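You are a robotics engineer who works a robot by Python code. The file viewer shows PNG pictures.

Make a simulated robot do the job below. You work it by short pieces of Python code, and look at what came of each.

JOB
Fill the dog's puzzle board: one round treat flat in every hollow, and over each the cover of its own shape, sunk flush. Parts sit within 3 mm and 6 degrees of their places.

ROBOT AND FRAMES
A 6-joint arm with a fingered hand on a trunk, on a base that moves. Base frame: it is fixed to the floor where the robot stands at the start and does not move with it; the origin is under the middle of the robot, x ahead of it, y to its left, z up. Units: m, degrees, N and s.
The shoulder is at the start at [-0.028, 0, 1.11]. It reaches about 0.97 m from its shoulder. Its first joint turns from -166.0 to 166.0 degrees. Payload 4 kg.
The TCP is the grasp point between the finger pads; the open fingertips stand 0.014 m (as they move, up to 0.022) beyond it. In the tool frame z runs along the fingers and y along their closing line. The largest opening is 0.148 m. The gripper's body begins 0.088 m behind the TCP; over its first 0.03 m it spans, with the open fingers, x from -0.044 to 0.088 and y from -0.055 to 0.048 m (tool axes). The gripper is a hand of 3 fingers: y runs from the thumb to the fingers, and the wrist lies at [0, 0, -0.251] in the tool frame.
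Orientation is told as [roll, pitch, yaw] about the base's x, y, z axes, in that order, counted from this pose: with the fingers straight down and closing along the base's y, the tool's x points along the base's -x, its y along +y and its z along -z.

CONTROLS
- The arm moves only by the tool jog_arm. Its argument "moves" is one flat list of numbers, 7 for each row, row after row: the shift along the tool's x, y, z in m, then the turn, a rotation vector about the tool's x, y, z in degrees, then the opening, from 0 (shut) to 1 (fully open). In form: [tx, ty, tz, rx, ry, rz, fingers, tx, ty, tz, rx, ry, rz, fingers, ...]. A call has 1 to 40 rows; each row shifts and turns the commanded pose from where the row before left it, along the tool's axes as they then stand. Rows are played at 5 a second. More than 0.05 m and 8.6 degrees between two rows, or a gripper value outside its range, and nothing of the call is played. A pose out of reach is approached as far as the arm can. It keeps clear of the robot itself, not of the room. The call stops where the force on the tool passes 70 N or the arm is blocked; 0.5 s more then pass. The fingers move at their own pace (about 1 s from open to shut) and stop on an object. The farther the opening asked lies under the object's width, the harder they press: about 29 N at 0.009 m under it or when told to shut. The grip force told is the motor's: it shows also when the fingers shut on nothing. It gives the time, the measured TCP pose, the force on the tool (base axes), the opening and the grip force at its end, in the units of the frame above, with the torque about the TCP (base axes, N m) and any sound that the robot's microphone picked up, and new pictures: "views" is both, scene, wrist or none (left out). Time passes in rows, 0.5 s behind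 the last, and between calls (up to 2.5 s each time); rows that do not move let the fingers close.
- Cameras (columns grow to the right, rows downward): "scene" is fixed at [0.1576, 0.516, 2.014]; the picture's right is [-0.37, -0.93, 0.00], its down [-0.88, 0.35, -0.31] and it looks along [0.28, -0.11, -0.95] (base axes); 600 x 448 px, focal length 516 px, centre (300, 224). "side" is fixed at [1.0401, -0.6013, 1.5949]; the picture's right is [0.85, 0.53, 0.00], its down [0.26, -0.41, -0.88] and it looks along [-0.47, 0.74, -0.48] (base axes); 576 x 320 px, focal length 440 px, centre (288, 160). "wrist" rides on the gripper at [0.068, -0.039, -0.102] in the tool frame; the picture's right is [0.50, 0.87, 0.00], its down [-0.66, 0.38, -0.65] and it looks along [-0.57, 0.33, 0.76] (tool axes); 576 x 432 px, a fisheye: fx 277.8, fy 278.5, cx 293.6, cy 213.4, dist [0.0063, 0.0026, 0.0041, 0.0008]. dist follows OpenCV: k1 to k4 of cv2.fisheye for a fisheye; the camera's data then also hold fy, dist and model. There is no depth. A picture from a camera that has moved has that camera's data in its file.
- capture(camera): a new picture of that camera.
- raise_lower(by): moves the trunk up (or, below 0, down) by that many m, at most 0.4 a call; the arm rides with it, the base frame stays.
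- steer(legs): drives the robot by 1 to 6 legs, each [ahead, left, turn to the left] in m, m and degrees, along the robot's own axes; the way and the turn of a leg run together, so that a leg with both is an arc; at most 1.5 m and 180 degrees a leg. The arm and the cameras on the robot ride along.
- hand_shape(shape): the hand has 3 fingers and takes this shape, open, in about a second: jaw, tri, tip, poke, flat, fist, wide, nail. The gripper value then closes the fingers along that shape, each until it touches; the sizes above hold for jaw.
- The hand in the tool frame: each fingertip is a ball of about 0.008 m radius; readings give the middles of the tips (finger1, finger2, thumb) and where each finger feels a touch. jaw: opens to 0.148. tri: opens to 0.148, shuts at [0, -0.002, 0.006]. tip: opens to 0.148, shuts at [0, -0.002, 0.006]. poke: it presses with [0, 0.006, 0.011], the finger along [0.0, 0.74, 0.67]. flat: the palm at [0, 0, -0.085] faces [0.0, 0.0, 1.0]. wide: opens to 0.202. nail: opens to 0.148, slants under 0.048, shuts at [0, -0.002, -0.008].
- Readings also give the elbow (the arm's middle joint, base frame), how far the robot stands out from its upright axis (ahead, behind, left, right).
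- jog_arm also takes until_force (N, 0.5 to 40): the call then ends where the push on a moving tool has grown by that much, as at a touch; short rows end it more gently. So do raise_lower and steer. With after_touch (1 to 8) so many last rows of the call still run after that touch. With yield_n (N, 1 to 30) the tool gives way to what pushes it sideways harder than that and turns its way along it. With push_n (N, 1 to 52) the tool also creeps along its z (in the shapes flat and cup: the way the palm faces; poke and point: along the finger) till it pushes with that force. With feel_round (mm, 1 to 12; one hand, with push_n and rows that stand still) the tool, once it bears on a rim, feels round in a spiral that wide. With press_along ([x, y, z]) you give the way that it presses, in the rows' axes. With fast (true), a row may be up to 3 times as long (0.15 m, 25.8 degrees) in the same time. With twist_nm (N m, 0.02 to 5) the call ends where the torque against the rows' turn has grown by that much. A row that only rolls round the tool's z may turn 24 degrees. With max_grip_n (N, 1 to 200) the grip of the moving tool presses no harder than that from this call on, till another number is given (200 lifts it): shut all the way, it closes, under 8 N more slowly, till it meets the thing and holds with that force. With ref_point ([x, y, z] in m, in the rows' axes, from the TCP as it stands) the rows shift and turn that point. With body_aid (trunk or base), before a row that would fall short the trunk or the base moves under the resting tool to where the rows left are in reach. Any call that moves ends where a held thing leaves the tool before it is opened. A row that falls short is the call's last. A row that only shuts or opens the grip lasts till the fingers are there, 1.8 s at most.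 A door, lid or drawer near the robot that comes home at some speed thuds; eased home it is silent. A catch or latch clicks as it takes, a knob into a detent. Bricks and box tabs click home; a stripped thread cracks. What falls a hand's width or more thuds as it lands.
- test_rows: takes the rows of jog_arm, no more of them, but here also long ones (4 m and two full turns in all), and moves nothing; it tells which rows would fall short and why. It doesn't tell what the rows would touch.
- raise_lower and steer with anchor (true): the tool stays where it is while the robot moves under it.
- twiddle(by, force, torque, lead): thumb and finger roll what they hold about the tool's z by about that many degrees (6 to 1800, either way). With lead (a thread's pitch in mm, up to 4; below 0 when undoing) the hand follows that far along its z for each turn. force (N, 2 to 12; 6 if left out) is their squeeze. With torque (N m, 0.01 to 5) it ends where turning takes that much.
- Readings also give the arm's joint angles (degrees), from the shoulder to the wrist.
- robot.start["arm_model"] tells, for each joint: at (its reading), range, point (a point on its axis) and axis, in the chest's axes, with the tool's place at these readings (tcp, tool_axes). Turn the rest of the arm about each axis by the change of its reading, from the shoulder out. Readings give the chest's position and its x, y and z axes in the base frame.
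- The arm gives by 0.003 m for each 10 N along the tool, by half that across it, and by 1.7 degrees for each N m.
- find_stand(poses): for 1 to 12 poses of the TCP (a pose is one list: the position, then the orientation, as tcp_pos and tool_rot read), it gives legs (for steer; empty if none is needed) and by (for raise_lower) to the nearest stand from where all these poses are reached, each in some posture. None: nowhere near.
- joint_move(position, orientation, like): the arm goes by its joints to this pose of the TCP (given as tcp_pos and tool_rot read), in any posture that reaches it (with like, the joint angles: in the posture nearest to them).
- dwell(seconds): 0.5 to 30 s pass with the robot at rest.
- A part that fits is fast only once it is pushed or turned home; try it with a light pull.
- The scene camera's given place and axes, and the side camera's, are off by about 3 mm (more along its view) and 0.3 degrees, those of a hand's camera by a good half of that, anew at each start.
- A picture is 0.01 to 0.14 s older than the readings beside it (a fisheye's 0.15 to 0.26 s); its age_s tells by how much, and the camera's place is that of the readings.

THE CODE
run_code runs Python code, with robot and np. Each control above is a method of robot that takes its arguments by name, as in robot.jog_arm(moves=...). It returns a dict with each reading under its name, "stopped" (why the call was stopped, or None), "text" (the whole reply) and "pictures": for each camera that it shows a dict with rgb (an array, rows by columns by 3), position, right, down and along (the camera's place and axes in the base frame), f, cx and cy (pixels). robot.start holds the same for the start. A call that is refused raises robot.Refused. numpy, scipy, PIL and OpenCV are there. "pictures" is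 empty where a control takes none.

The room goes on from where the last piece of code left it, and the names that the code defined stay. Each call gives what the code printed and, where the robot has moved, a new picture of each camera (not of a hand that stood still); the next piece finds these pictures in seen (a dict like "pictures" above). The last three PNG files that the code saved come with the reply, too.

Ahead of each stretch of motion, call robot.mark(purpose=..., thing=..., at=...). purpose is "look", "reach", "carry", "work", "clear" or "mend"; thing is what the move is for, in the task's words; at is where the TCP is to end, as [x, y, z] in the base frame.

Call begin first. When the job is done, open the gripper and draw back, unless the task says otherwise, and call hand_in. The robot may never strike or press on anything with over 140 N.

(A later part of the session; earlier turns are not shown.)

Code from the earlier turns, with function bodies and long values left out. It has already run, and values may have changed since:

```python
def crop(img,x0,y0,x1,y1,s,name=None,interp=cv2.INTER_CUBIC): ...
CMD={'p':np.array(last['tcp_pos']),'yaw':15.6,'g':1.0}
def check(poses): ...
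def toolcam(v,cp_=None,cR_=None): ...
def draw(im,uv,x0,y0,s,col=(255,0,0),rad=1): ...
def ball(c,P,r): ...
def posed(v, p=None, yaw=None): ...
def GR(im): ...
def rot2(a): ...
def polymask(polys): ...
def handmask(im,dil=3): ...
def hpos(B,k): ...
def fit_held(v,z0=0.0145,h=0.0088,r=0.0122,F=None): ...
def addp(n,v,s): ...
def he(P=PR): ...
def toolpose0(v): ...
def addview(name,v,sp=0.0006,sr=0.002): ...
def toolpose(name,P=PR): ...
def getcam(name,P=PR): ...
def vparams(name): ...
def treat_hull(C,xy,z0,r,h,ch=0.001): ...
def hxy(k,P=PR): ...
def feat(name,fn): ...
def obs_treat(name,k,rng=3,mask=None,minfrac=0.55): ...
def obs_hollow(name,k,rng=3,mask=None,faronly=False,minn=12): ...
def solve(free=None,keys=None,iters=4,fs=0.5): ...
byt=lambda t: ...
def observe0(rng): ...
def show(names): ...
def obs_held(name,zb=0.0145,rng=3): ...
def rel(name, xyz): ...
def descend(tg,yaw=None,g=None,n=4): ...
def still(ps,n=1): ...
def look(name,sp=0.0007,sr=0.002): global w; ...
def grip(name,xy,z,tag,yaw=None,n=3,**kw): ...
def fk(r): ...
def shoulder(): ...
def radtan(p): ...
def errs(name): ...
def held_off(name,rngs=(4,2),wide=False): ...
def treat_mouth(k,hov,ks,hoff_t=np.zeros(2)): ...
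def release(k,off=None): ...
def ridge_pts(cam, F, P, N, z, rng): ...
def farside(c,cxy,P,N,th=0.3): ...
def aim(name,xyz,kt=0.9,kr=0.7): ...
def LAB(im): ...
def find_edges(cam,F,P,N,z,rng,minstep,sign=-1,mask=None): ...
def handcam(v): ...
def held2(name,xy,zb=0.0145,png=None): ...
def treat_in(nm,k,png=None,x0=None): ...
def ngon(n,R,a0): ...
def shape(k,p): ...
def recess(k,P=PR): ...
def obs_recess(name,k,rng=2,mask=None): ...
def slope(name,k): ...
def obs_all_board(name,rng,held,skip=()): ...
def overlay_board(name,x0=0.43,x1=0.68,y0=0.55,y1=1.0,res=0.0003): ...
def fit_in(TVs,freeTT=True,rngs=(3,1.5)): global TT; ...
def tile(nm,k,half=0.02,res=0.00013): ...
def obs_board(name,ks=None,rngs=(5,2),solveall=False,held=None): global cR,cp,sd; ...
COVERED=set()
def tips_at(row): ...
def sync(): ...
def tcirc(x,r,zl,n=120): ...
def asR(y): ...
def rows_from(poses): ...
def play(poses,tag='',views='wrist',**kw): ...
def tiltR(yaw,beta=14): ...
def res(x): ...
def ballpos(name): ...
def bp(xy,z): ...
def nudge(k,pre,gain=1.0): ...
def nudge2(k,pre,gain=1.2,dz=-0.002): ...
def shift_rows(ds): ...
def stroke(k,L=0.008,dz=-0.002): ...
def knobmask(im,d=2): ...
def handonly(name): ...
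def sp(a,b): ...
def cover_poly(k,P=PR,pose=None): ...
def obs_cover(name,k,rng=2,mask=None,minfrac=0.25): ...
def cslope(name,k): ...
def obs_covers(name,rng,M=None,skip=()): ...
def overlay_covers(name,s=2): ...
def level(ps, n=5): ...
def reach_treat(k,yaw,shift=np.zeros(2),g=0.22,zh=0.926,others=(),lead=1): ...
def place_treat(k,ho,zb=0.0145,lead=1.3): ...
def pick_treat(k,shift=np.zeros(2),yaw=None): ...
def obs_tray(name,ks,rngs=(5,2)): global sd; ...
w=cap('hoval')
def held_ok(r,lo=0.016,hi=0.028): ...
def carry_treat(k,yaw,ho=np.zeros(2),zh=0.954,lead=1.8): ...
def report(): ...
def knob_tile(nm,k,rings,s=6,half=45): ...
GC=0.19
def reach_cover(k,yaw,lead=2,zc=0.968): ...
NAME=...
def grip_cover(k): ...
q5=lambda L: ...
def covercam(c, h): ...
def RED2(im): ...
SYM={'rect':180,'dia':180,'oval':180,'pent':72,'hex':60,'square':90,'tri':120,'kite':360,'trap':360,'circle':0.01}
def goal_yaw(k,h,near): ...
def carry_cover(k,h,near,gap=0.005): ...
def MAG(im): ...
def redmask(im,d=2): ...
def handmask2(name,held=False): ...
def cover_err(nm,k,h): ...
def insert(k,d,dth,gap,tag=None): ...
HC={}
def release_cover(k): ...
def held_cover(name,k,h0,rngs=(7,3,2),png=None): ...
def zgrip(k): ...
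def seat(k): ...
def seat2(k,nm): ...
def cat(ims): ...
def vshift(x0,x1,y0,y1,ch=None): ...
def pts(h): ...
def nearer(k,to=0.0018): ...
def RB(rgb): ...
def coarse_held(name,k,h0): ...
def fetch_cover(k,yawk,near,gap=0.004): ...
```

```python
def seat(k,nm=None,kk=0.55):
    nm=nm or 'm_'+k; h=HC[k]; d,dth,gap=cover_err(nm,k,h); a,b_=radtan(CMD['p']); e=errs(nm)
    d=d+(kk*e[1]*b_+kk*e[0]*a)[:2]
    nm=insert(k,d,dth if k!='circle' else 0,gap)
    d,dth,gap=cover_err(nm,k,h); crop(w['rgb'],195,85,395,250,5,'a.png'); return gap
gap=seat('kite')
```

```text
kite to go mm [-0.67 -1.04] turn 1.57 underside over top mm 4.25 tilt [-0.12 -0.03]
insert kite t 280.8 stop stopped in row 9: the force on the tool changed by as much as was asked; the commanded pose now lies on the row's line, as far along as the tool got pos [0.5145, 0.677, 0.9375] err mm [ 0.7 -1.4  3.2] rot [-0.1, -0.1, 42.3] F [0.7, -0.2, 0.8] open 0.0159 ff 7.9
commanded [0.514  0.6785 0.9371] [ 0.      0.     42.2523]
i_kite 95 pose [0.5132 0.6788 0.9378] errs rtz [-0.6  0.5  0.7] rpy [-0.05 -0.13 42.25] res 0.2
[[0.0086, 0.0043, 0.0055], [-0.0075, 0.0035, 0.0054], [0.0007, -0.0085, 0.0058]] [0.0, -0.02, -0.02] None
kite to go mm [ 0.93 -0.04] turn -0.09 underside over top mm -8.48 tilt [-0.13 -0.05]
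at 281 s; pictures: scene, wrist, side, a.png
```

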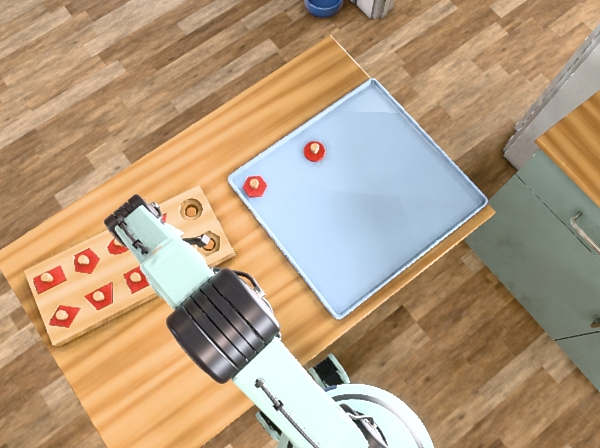

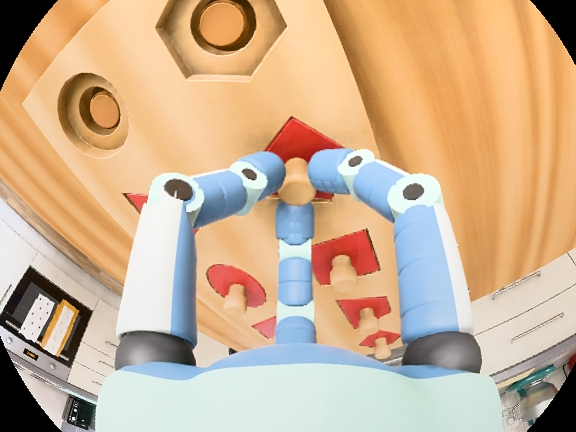

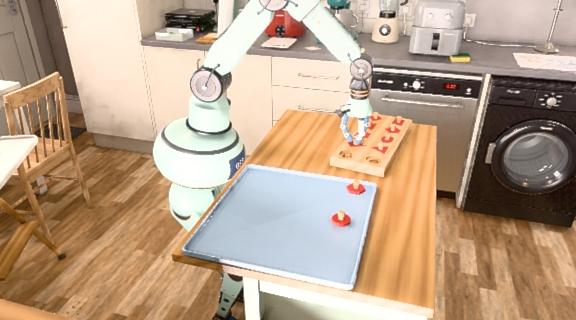

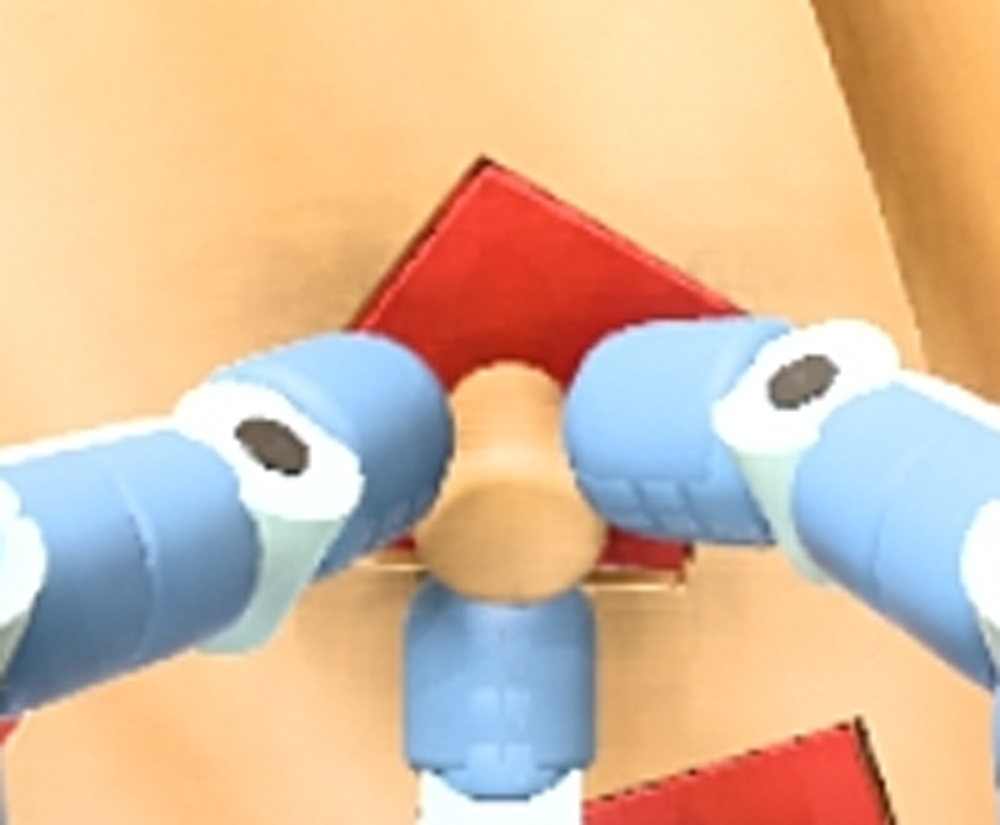

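```python
print(SYM)
release_cover('kite'); fetch_cover('circle',20,15)
```

```text
{'rect': 180, 'dia': 180, 'oval': 180, 'pent': 72, 'hex': 60, 'square': 90, 'tri': 120, 'kite': 360, 'trap': 360, 'circle': 0.01}
release c_kite t 281.9 stop None pos [0.5145, 0.677, 0.9372] err mm [ 0.5 -1.5  0.1] rot [-0.1, -0.1, 42.3] F [-1.0, 0.8, 0.4] open 0.0293 ff 0.1
None
15 every row is in reach
hover c_circle t 285.2 stop None pos [0.6511, 0.2846, 0.9402] err mm [-0.1 -1.9  0.2] rot [0.0, -0.1, 19.8] F [0.1, 0.5, -0.1] open 0.0297 ff 0.1
{'circle': 22} errs rtz [-0.3 -1.3  0.2] circle [0.6511 0.2865] -0.0 [25.69] [0.19]
grip c_circle t 287.4 stop None pos [0.651, 0.2858, 0.9171] err mm [-0.4 -1.2  0.3] rot [0.0, -0.1, 19.8] F [-0.2, 0.8, 0.7] open 0.0176 ff 7.8
[[0.0081, 0.0047, 0.0055], [-0.0081, 0.0046, 0.0064], [-0.0002, -0.0092, 0.0053]]
{} start guess [ 0.0002  0.0001 -0.3468  0.031 ]
coarse circle [ 0.1  -0.02] -19.87 66
held circle xy [ 0.23 -0.06] theta -19.87 zb 31.0 66 res 0.21
15 every row is in reach yaw 14.99811782339913
mouth circle t 290.5 stop None pos [0.6121, 0.6066, 0.948] err mm [ 0.   1.4 -2.8] rot [0.1, -0.1, 15.0] F [-0.2, 0.3, 0.8] open 0.0183 ff 8.2
[[0.0084, 0.0036, 0.0043], [-0.0078, 0.0049, 0.0052], [0.0001, -0.0088, 0.0051]]
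held circle xy [ 1.05 -0.03] theta -19.87 zb 31.0 66 res 0.17
m_circle 66 pose [0.6121 0.6065 0.9485] errs rtz [ 0.3  1.2 -2.3] rpy [ 0.13 -0.07 15.04] res 0.12
circle to go mm [-0.85 -1.58] turn -0.0 underside over top mm 1.71 tilt [-0.04 -0.14]
at 291 s; pictures: scene, wrist, side, b.png, a.png, c.png
```

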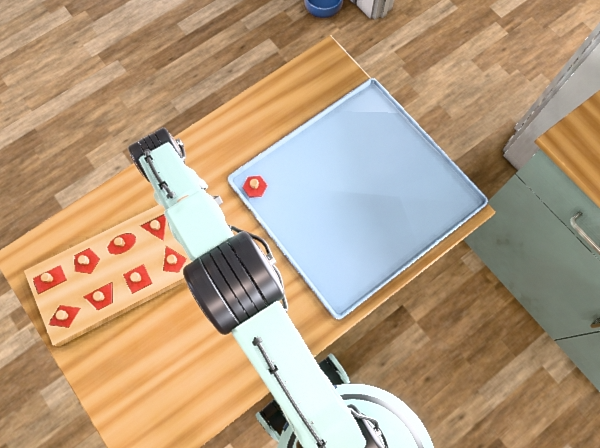

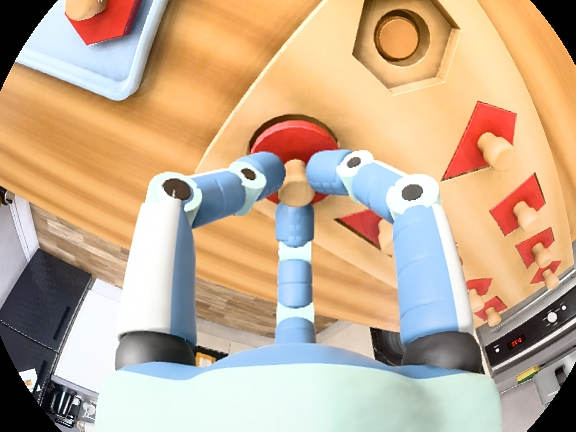

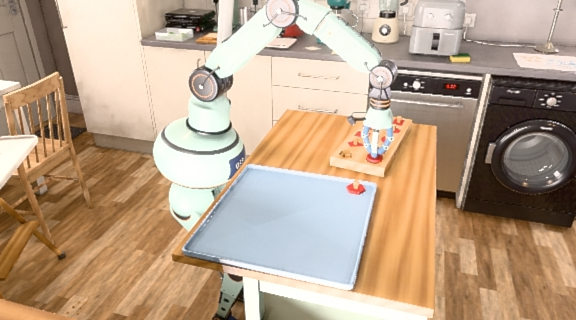

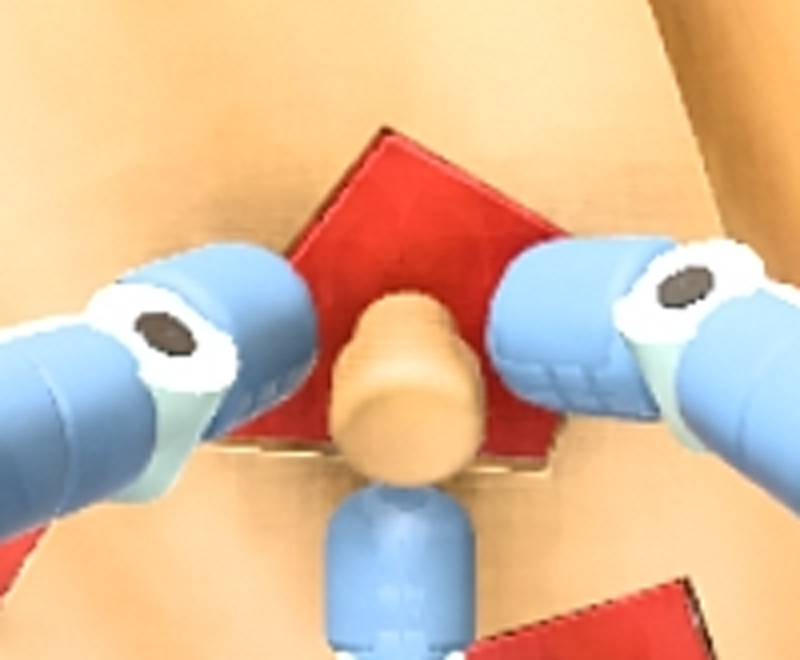

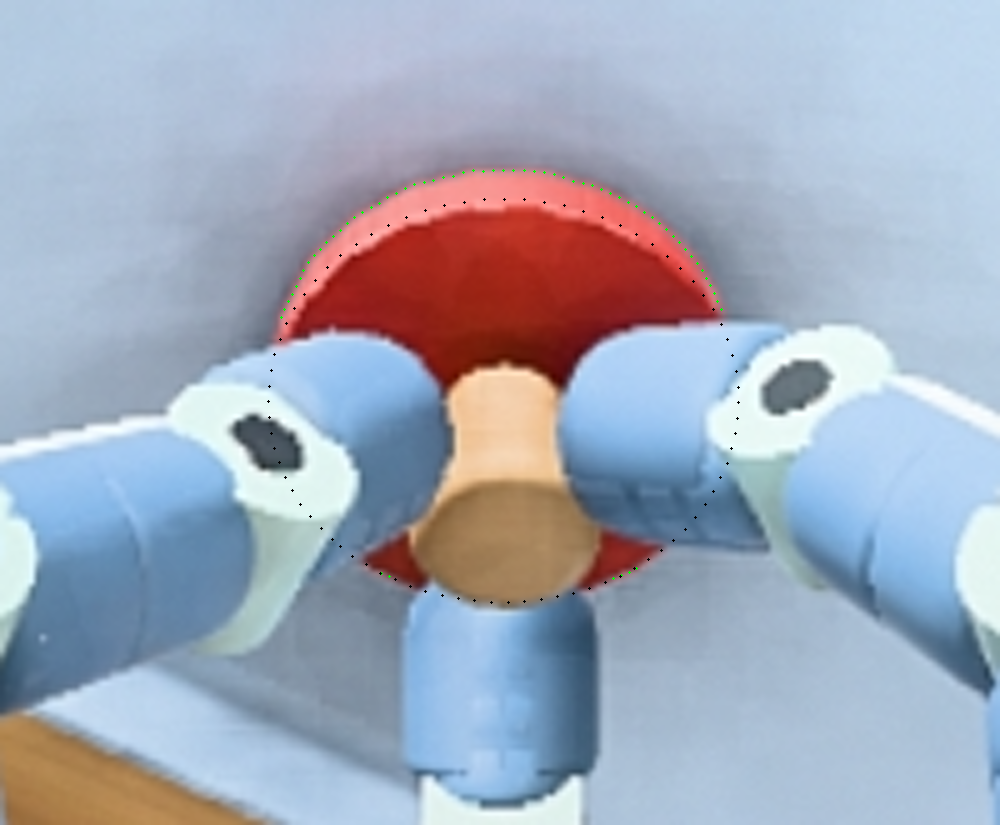

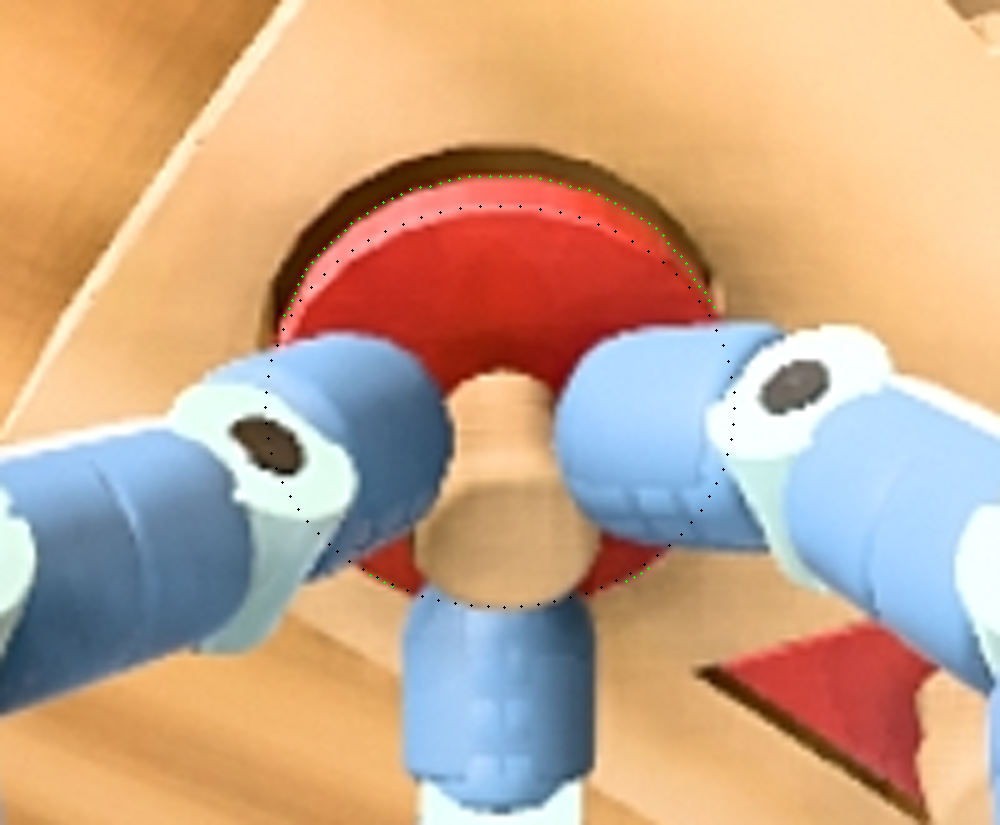

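```python
k='circle'; nm='m_circle'; h=HC[k]; d,dth,gap=cover_err(nm,k,h); a,b_=radtan(CMD['p']); e=errs(nm)
d=d+0.55*(e[1]*b_+e[0]*a)[:2]; p0=CMD['p'].copy(); y=CMD['yaw']; xy=p0[:2]+d; zm=p0[2]-(gap-e[2])
ps=[(np.r_[xy,zm+z],y,0.0) for z in (0.0038,0.0022,0.0005,-0.0015,-0.004,-0.0065,-0.008,-0.0093,-0.0105,-0.0117)]
r=play(ps,'insert circle',until_force=3.5); look('i_circle',0.0015); obs_board('i_circle'); print(r.get('touch'),r['wrist_torque'],r.get('sound'))
cover_err('i_circle',k,h); crop(w['rgb'],195,85,395,250,5,'a.png');
```

```text
circle to go mm [-0.85 -1.58] turn -0.0 underside over top mm 1.71 tilt [-0.04 -0.14]
insert circle t 293.2 stop stopped in row 10: the force on the tool changed by as much as was asked; the commanded pose now lies on the row's line, as far along as the tool got pos [0.6109, 0.6045, 0.9371] err mm [-0.3  0.2  2. ] rot [0.1, -0.1, 15.0] F [0.1, -0.6, 0.8] open 0.0183 ff 8.0
commanded [0.6113 0.6042 0.9371] [ 0.0123 -0.0016 15.0028]
i_circle 40 pose [0.611  0.6048 0.9375] errs rtz [-0.2  0.7  0.4] rpy [ 0.13 -0.15 15.03] res 0.12
[[0.0073, 0.004, 0.0051], [-0.0085, 0.0054, 0.0052], [-0.0008, -0.0094, 0.0055]] [0.01, 0.02, 0.03] None
circle to go mm [0.22 0.06] turn 0.0 underside over top mm -9.31 tilt [-0.11 -0.17]
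at 293 s; pictures: scene, wrist, side, a.png
```

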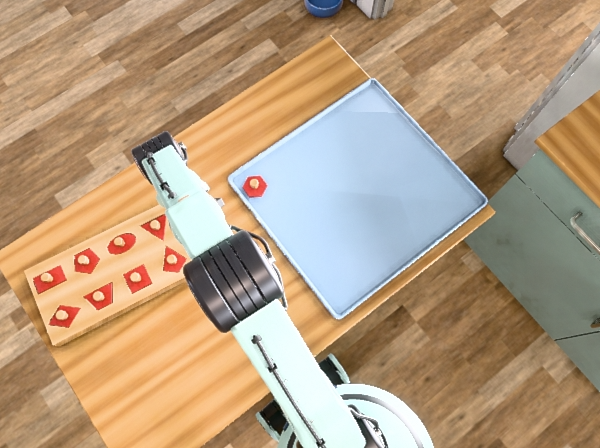

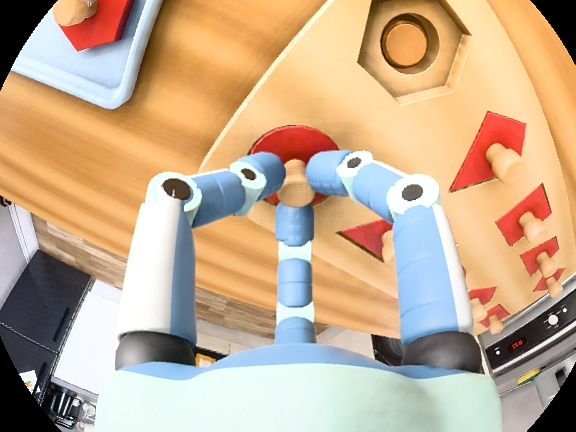

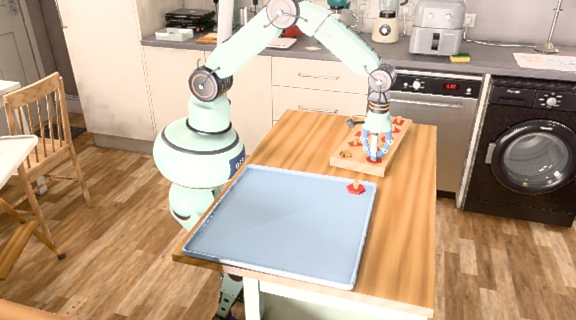

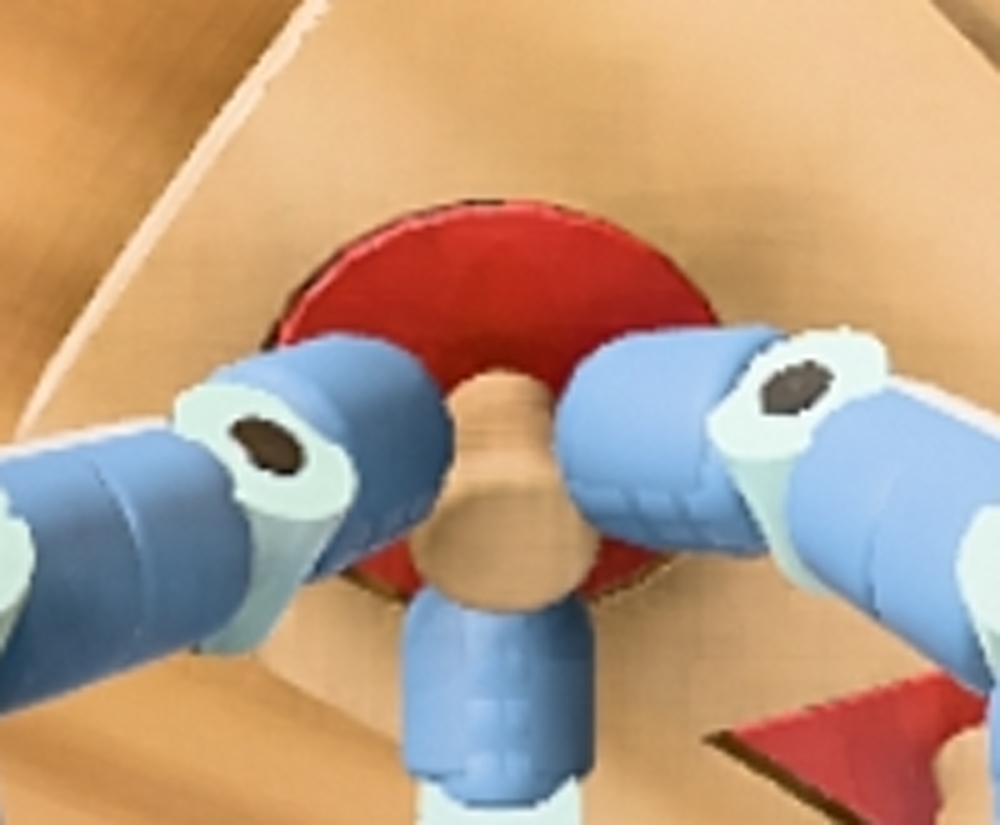

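```python
release_cover('circle'); fetch_cover('hex',10,33,gap=0.0048)
```

```text
release c_circle t 294.4 stop None pos [0.6105, 0.605, 0.9376] err mm [-0.8  0.8  0.5] rot [0.1, -0.1, 15.0] F [1.1, -0.3, -0.2] open 0.0278 ff 0.0
None
8 every row is in reach
hover c_hex t 296.4 stop None pos [0.6206, 0.4487, 0.9407] err mm [ 0.6 -1.3  0.7] rot [-0.1, 0.0, 10.0] F [-0.6, -0.5, -0.5] open 0.0266 ff 0.0
{'hex': 22} errs rtz [-0.2 -1.   0.1] hex [0.6199 0.45  ] 43.33 [29.23] [0.12]
grip c_hex t 298.5 stop None pos [0.6217, 0.4509, 0.917] err mm [1.6 0.5 0.2] rot [-0.1, 0.0, 10.0] F [-0.2, 0.3, 0.0] open 0.015 ff 7.5
[[0.0086, 0.0061, 0.0063], [-0.0073, 0.0043, 0.0059], [0.0006, -0.0084, 0.0051]]
{} start guess [-0.0007 -0.0001  0.5811  0.0311]
coarse hex [-0.77  0.68] 31.97 70
held hex xy [-0.71  0.64] theta 32.12 zb 31.0 71 res 0.21
11 every row is in reach yaw 34.259916202406814
mouth hex t 300.8 stop None pos [0.5237, 0.5959, 0.9516] err mm [-0.   0.8  0. ] rot [0.0, -0.2, 34.4] F [-0.1, -0.9, -0.3] open 0.0138 ff 8.1
[[0.0097, 0.0053, 0.0057], [-0.0068, 0.0039, 0.0072], [0.0001, -0.0078, 0.0058]]
held hex xy [-0.78  1.06] theta 31.17 zb 31.0 70 res 0.29
m_hex 25 pose [0.523  0.5962 0.952 ] errs rtz [-0.4  1.2  0.5] rpy [ 0.02 -0.13 34.43] res 0.1
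hex to go mm [ 0.94 -1.47] turn 0.78 underside over top mm 5.26 tilt [-0.1  -0.09]
at 301 s; pictures: scene, wrist, side, b.png, a.png, c.png
```

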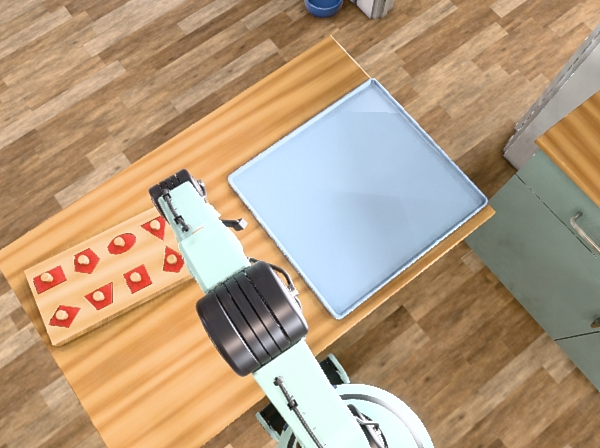

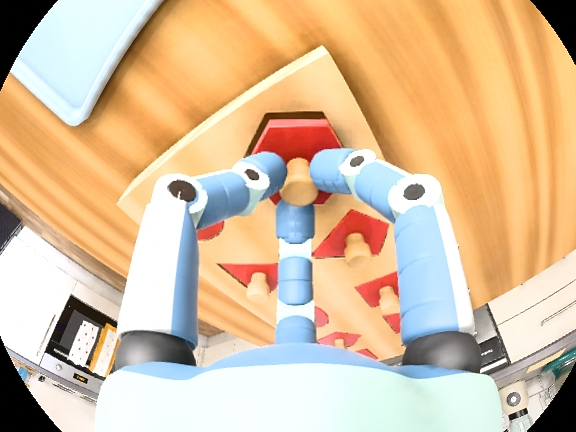

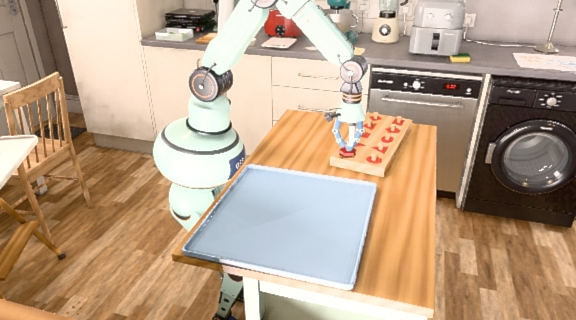

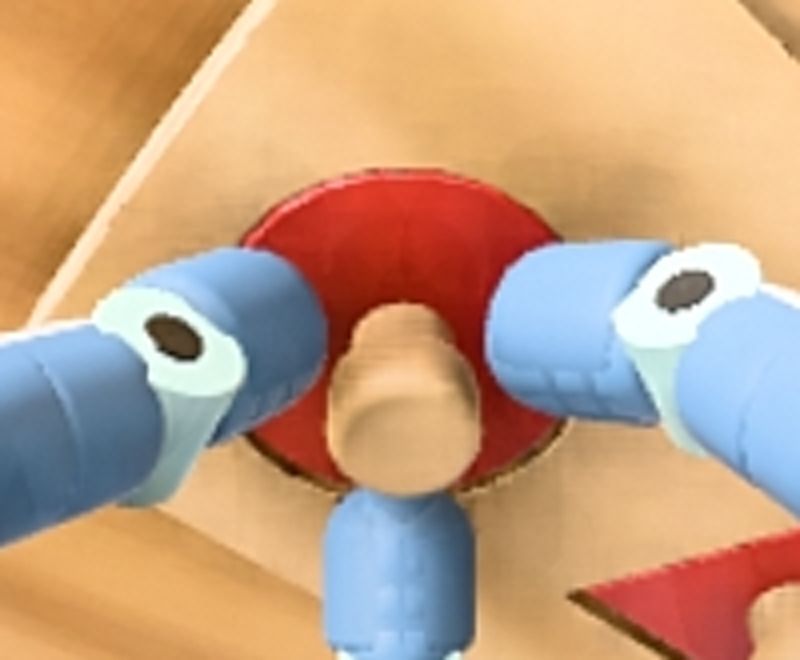

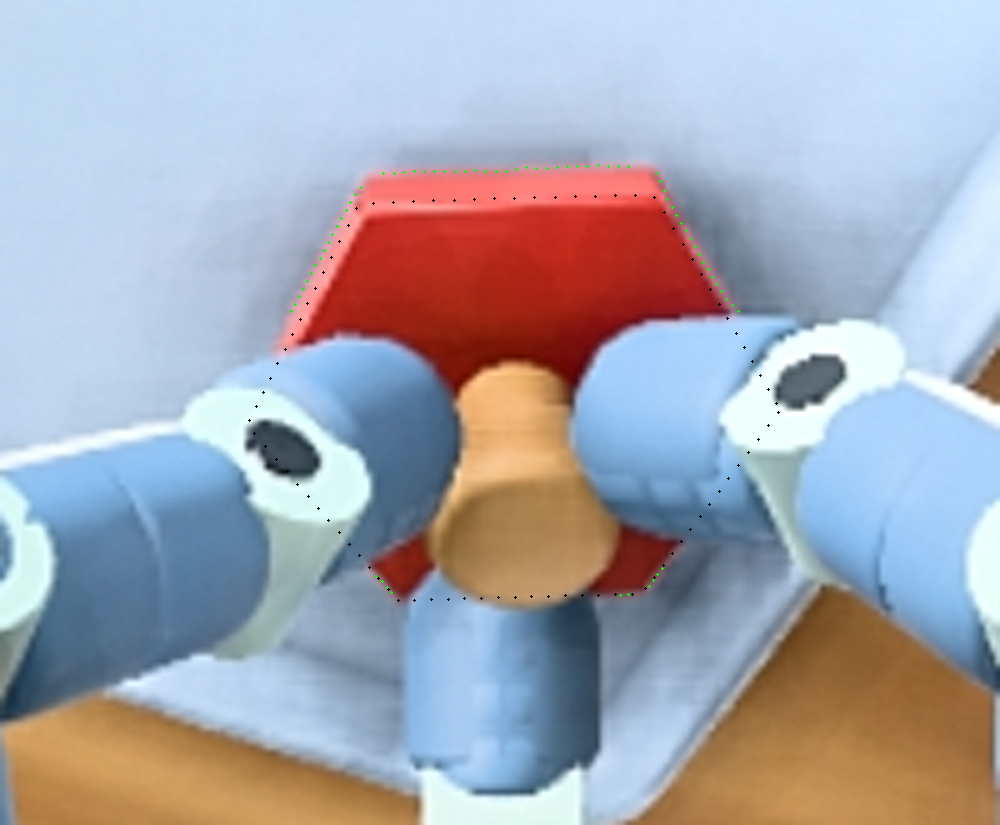

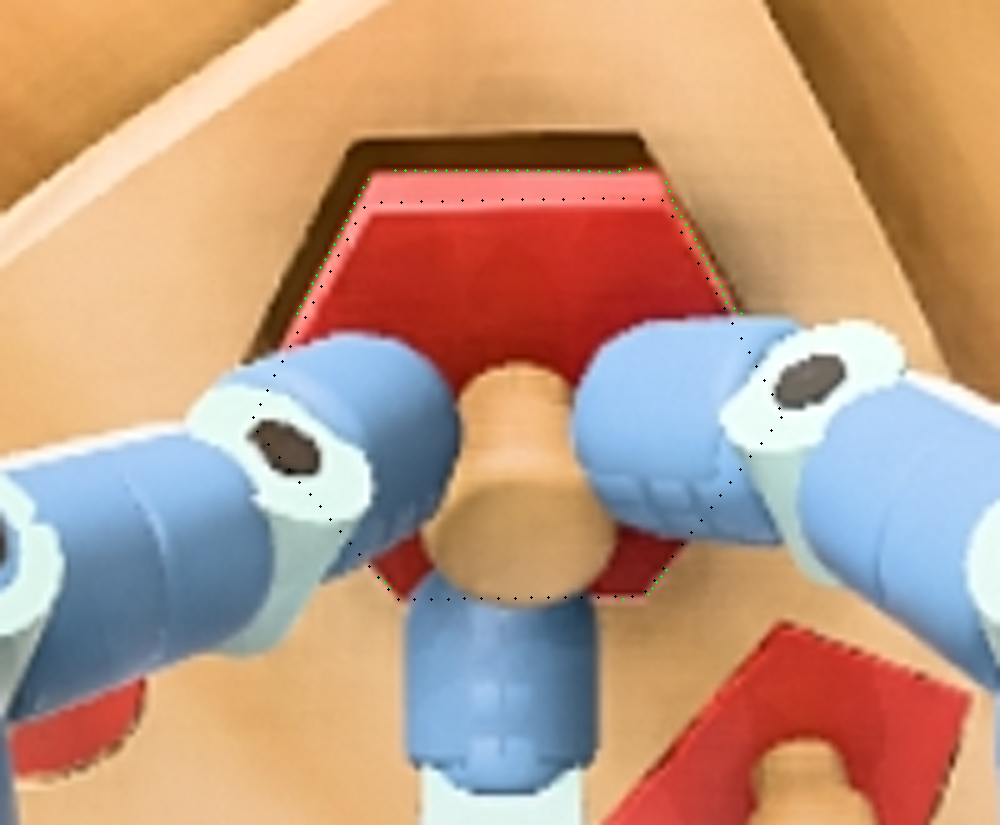

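```python
k='hex'; nm='m_hex'; h=HC[k]; d,dth,gap=cover_err(nm,k,h); a,b_=radtan(CMD['p']); e=errs(nm)
d=d+0.5*(e[1]*b_+e[0]*a)[:2]
p0=CMD['p'].copy(); y=CMD['yaw']+dth; xy=p0[:2]+d; zm=p0[2]-(gap-0.5*e[2])
ps=[(np.r_[xy,zm+z],y,0.0) for z in (0.0038,0.002,0.0003,-0.0015,-0.004,-0.0065,-0.008,-0.0093,-0.0105,-0.0117)]
r=play(ps,'insert hex',until_force=3.5); look('i_hex',0.0015); print(r.get('touch'),r['wrist_torque'],r.get('sound'))
cover_err('i_hex',k,h); crop(w['rgb'],195,85,395,250,5,'a.png');
```

```text
hex to go mm [ 0.94 -1.47] turn 0.78 underside over top mm 5.26 tilt [-0.1  -0.09]
insert hex t 302.8 stop stopped in row 7: the force on the tool changed by as much as was asked; the commanded pose now lies on the row's line, as far along as the tool got pos [0.5241, 0.594, 0.9448] err mm [-0.2 -0.2 10. ] rot [0.0, -0.1, 34.8] F [0.4, 1.9, 0.4] open 0.0139 ff 7.6
commanded [0.5242 0.5943 0.9432] [ 0.      0.     35.0358]
[[0.0094, 0.0063, 0.0063], [-0.0083, 0.0038, 0.0056], [-0.0006, -0.0074, 0.0058]] [-0.03, 0.0, 0.01] None
hex to go mm [-0.22  0.3 ] turn 0.34 underside over top mm -2.16 tilt [-0.1  -0.05]
at 303 s; pictures: scene, wrist, side, a.png
```

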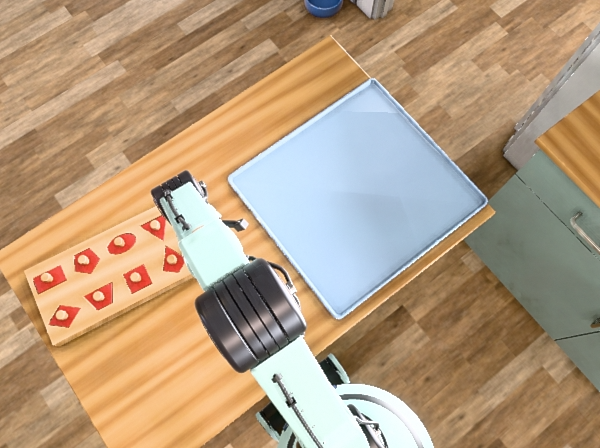

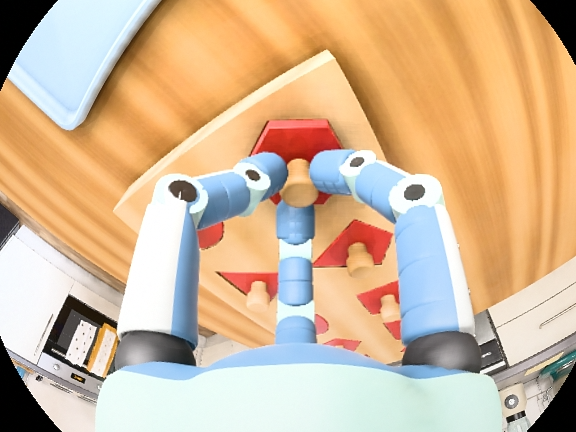

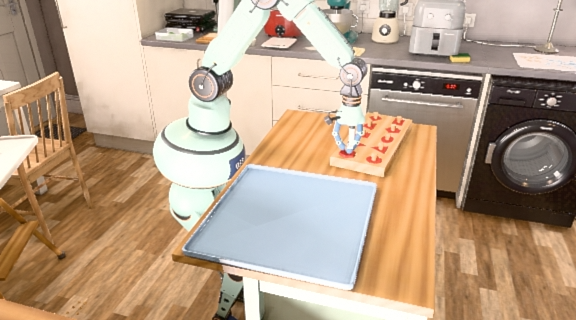

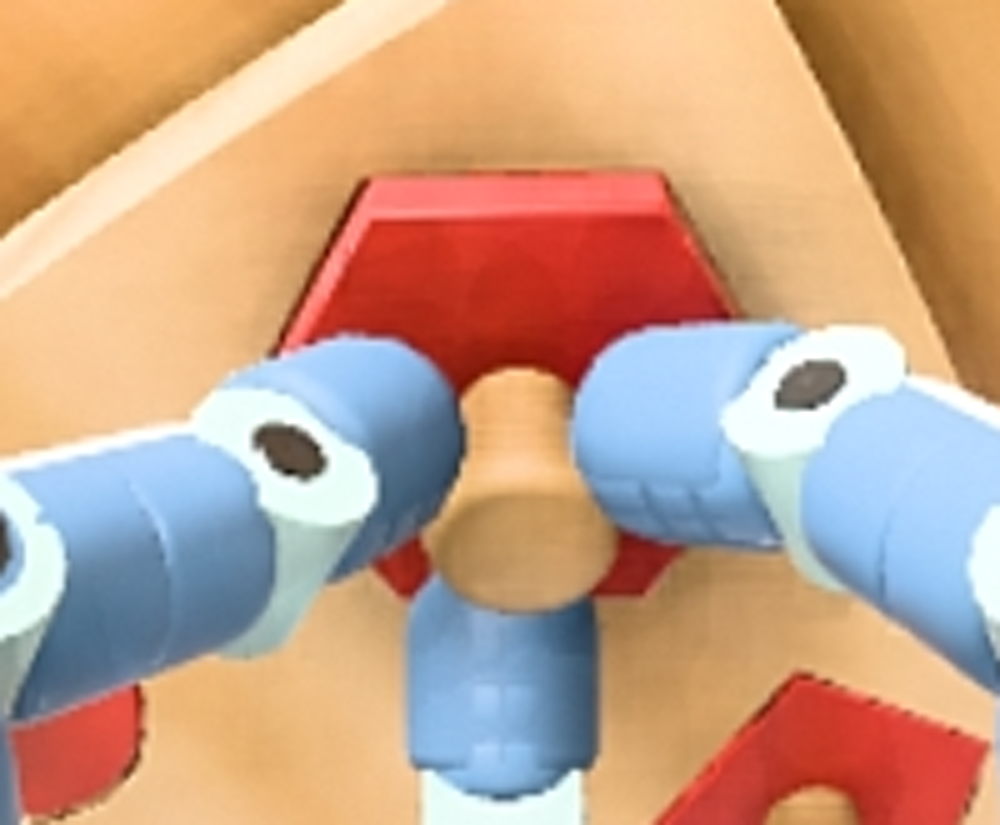

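```python
p0=CMD['p'].copy(); y=CMD['yaw']; xy=p0[:2]+[0.0008,0.0012]
robot.mark(purpose='carry',thing=NAME['hex']+' cover to its recess',at=[*xy,0.9375])
ps=[(np.r_[xy,z],y,0.0) for z in (0.9450,0.9447,0.9432,0.9412,0.9394,0.9380,0.9368,0.9356,0.9346)]
r=play(ps,'sink hex',until_force=3.5); look('j_hex',0.0015); print(r.get('touch'),r['wrist_torque'],r.get('sound'))
cover_err('j_hex','hex',HC['hex']); crop(w['rgb'],195,85,395,250,5,'a.png');
```

```text
sink hex t 305.2 stop stopped in row 9: the force on the tool changed by as much as was asked; the commanded pose now lies on the row's line, as far along as the tool got pos [0.5244, 0.5945, 0.9363] err mm [-0.6 -1.   1.7] rot [0.0, -0.1, 34.8] F [-0.2, 0.0, 1.6] open 0.0139 ff 8.2
commanded [0.525  0.5955 0.9361] [ 0.      0.     35.0358]
[[0.0089, 0.0054, 0.0059], [-0.0067, 0.0044, 0.0059], [0.0004, -0.0084, 0.0055]] [0.02, -0.05, 0.01] None
hex to go mm [-0.71 -0.12] turn 0.4 underside over top mm -9.83 tilt [-0.07 -0.04]
at 305 s; pictures: scene, wrist, side, a.png
```

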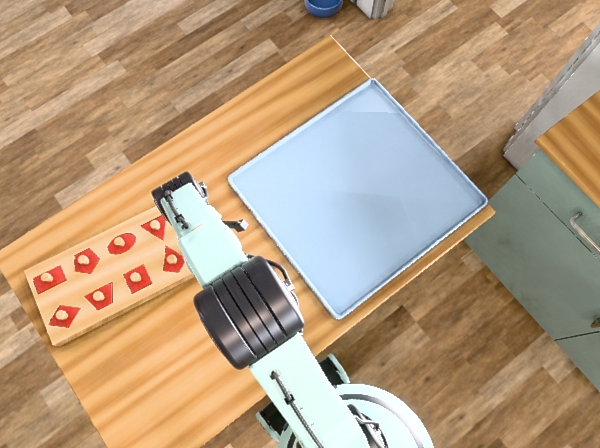

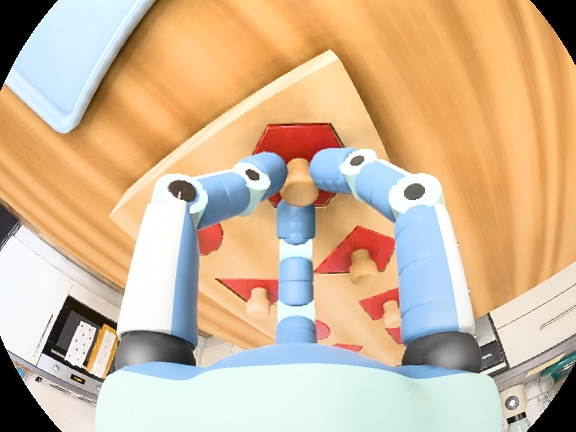

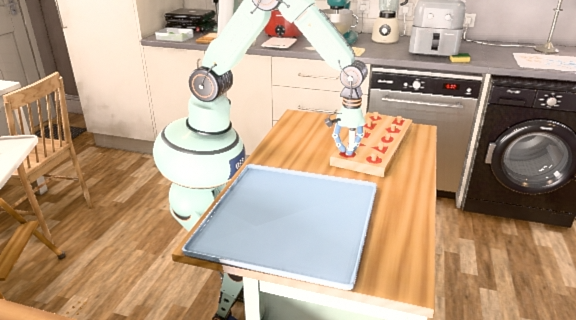

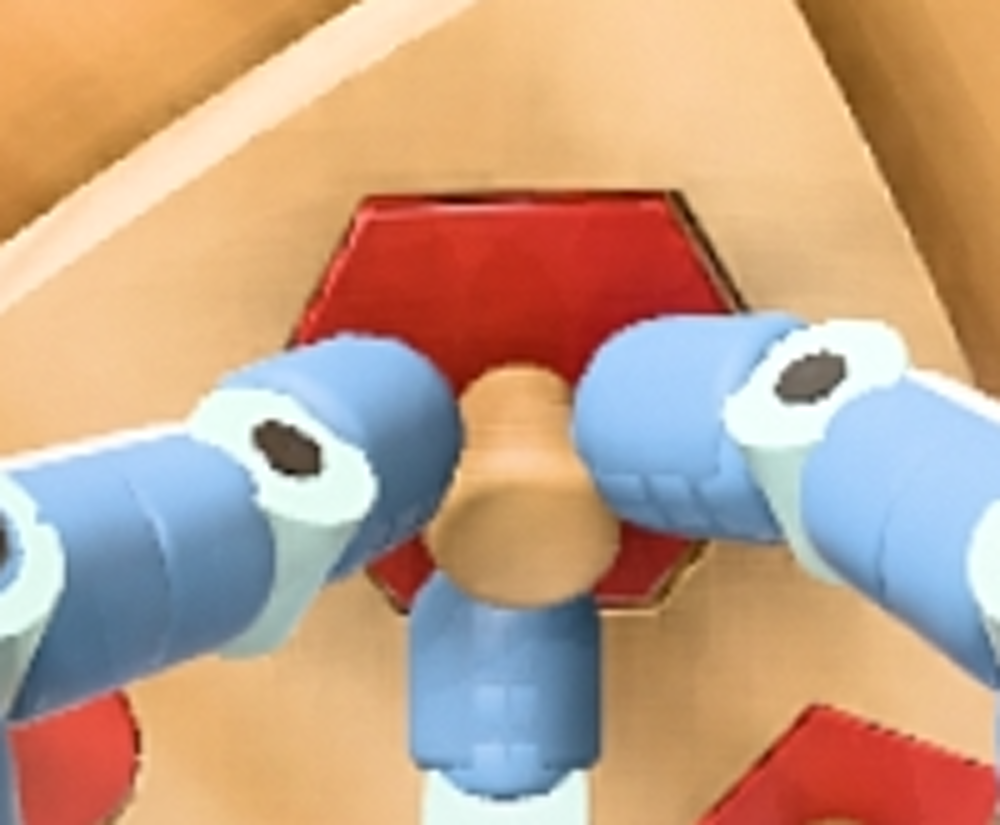

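```python
p0=CMD['p'].copy(); y=CMD['yaw']; p1=np.array([0.50,0.45,1.08])
robot.mark(purpose='clear',thing=NAME['hex']+' cover',at=p1.tolist())
ps=[(p0,y,GC)]
zs=[0.008,0.024,0.048,0.076,0.102,0.122,0.136,0.142,p1[2]-p0[2]]; ss_=[0,0,0,0.08,0.27,0.52,0.76,0.93,1.0]; gs=[GC,GC,GC,0.3,0.45,0.6,0.75,0.9,1.0]
for z,s,g in zip(zs,ss_,gs): ps.append((np.r_[p0[:2]+(p1-p0)[:2]*s,p0[2]+z],y,g))
ck=check(ps); print(ck); assert ck.startswith('every')
r=play(ps[:1],'release c_hex'); look('rc_hex',0.0015); COVERED.add('hex'); crop(w['rgb'],195,85,395,250,4,'b.png'); print(r['opening'],r.get('touch'))
assert r['opening']>0.025
r=play(ps[1:]+[ps[-1]],'clear'); look('end',0.0015); print(r.get('sound'))
```

```text
every row is in reach
release c_hex t 306.1 stop None pos [0.5244, 0.5945, 0.9359] err mm [-0.6 -1.  -0.2] rot [0.1, -0.1, 34.8] F [-1.0, 0.1, -0.4] open 0.0285 ff 0.1
0.0285 None
clear t 308.6 stop None pos [0.5004, 0.4509, 1.0794] err mm [ 0.4  0.9 -0.6] rot [0.1, -0.1, 34.8] F [-0.4, -0.3, 0.5] open 0.1465 ff 0.1
None
at 309 s; pictures: scene, wrist, side, b.png
```

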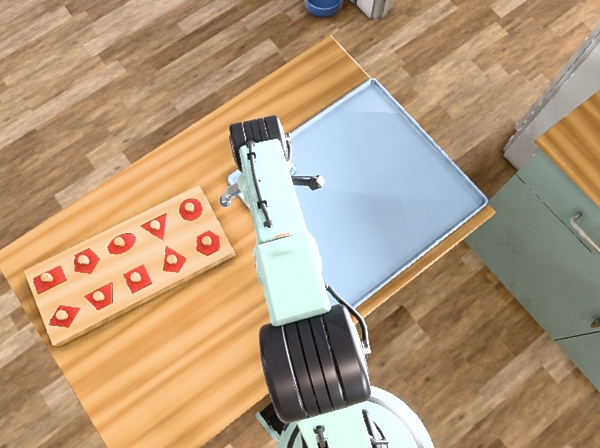

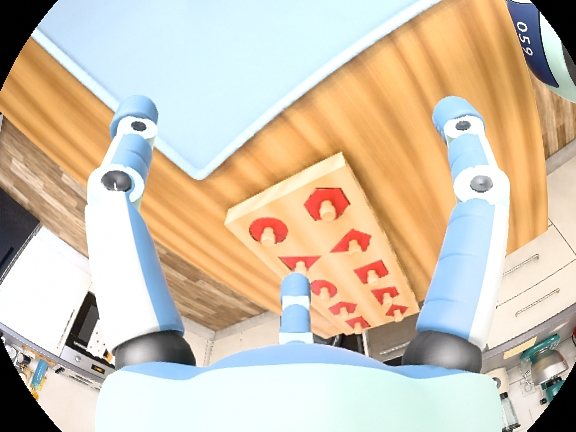

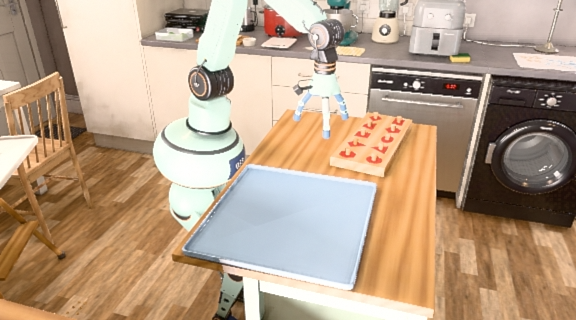

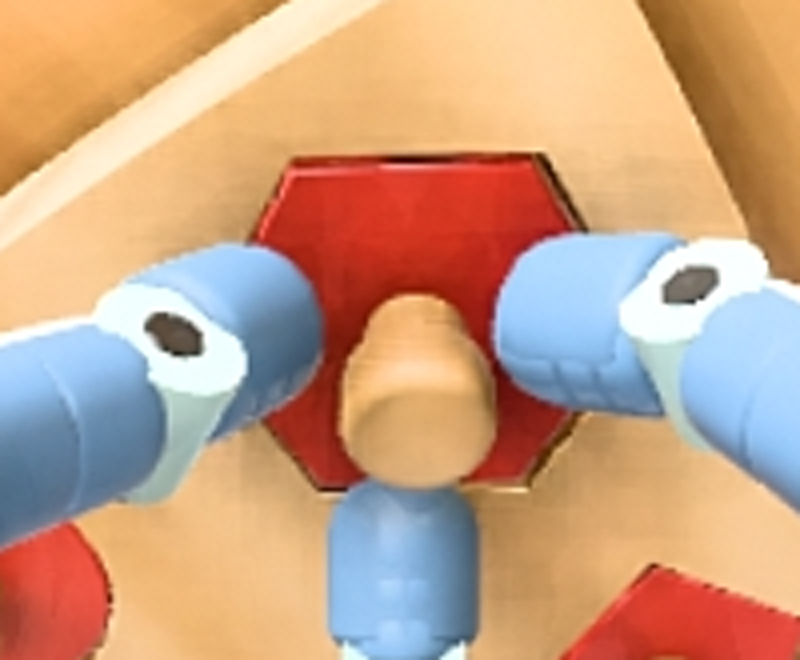

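```python
crop(seen['scene']['rgb'],10,175,250,355,5,'a.png'); crop(seen['wrist']['rgb'],215,140,430,345,5,'b.png'); crop(seen['side']['rgb'],320,105,425,185,10,'c.png');
```

```text
at 309 s; pictures: a.png, b.png, c.png
```

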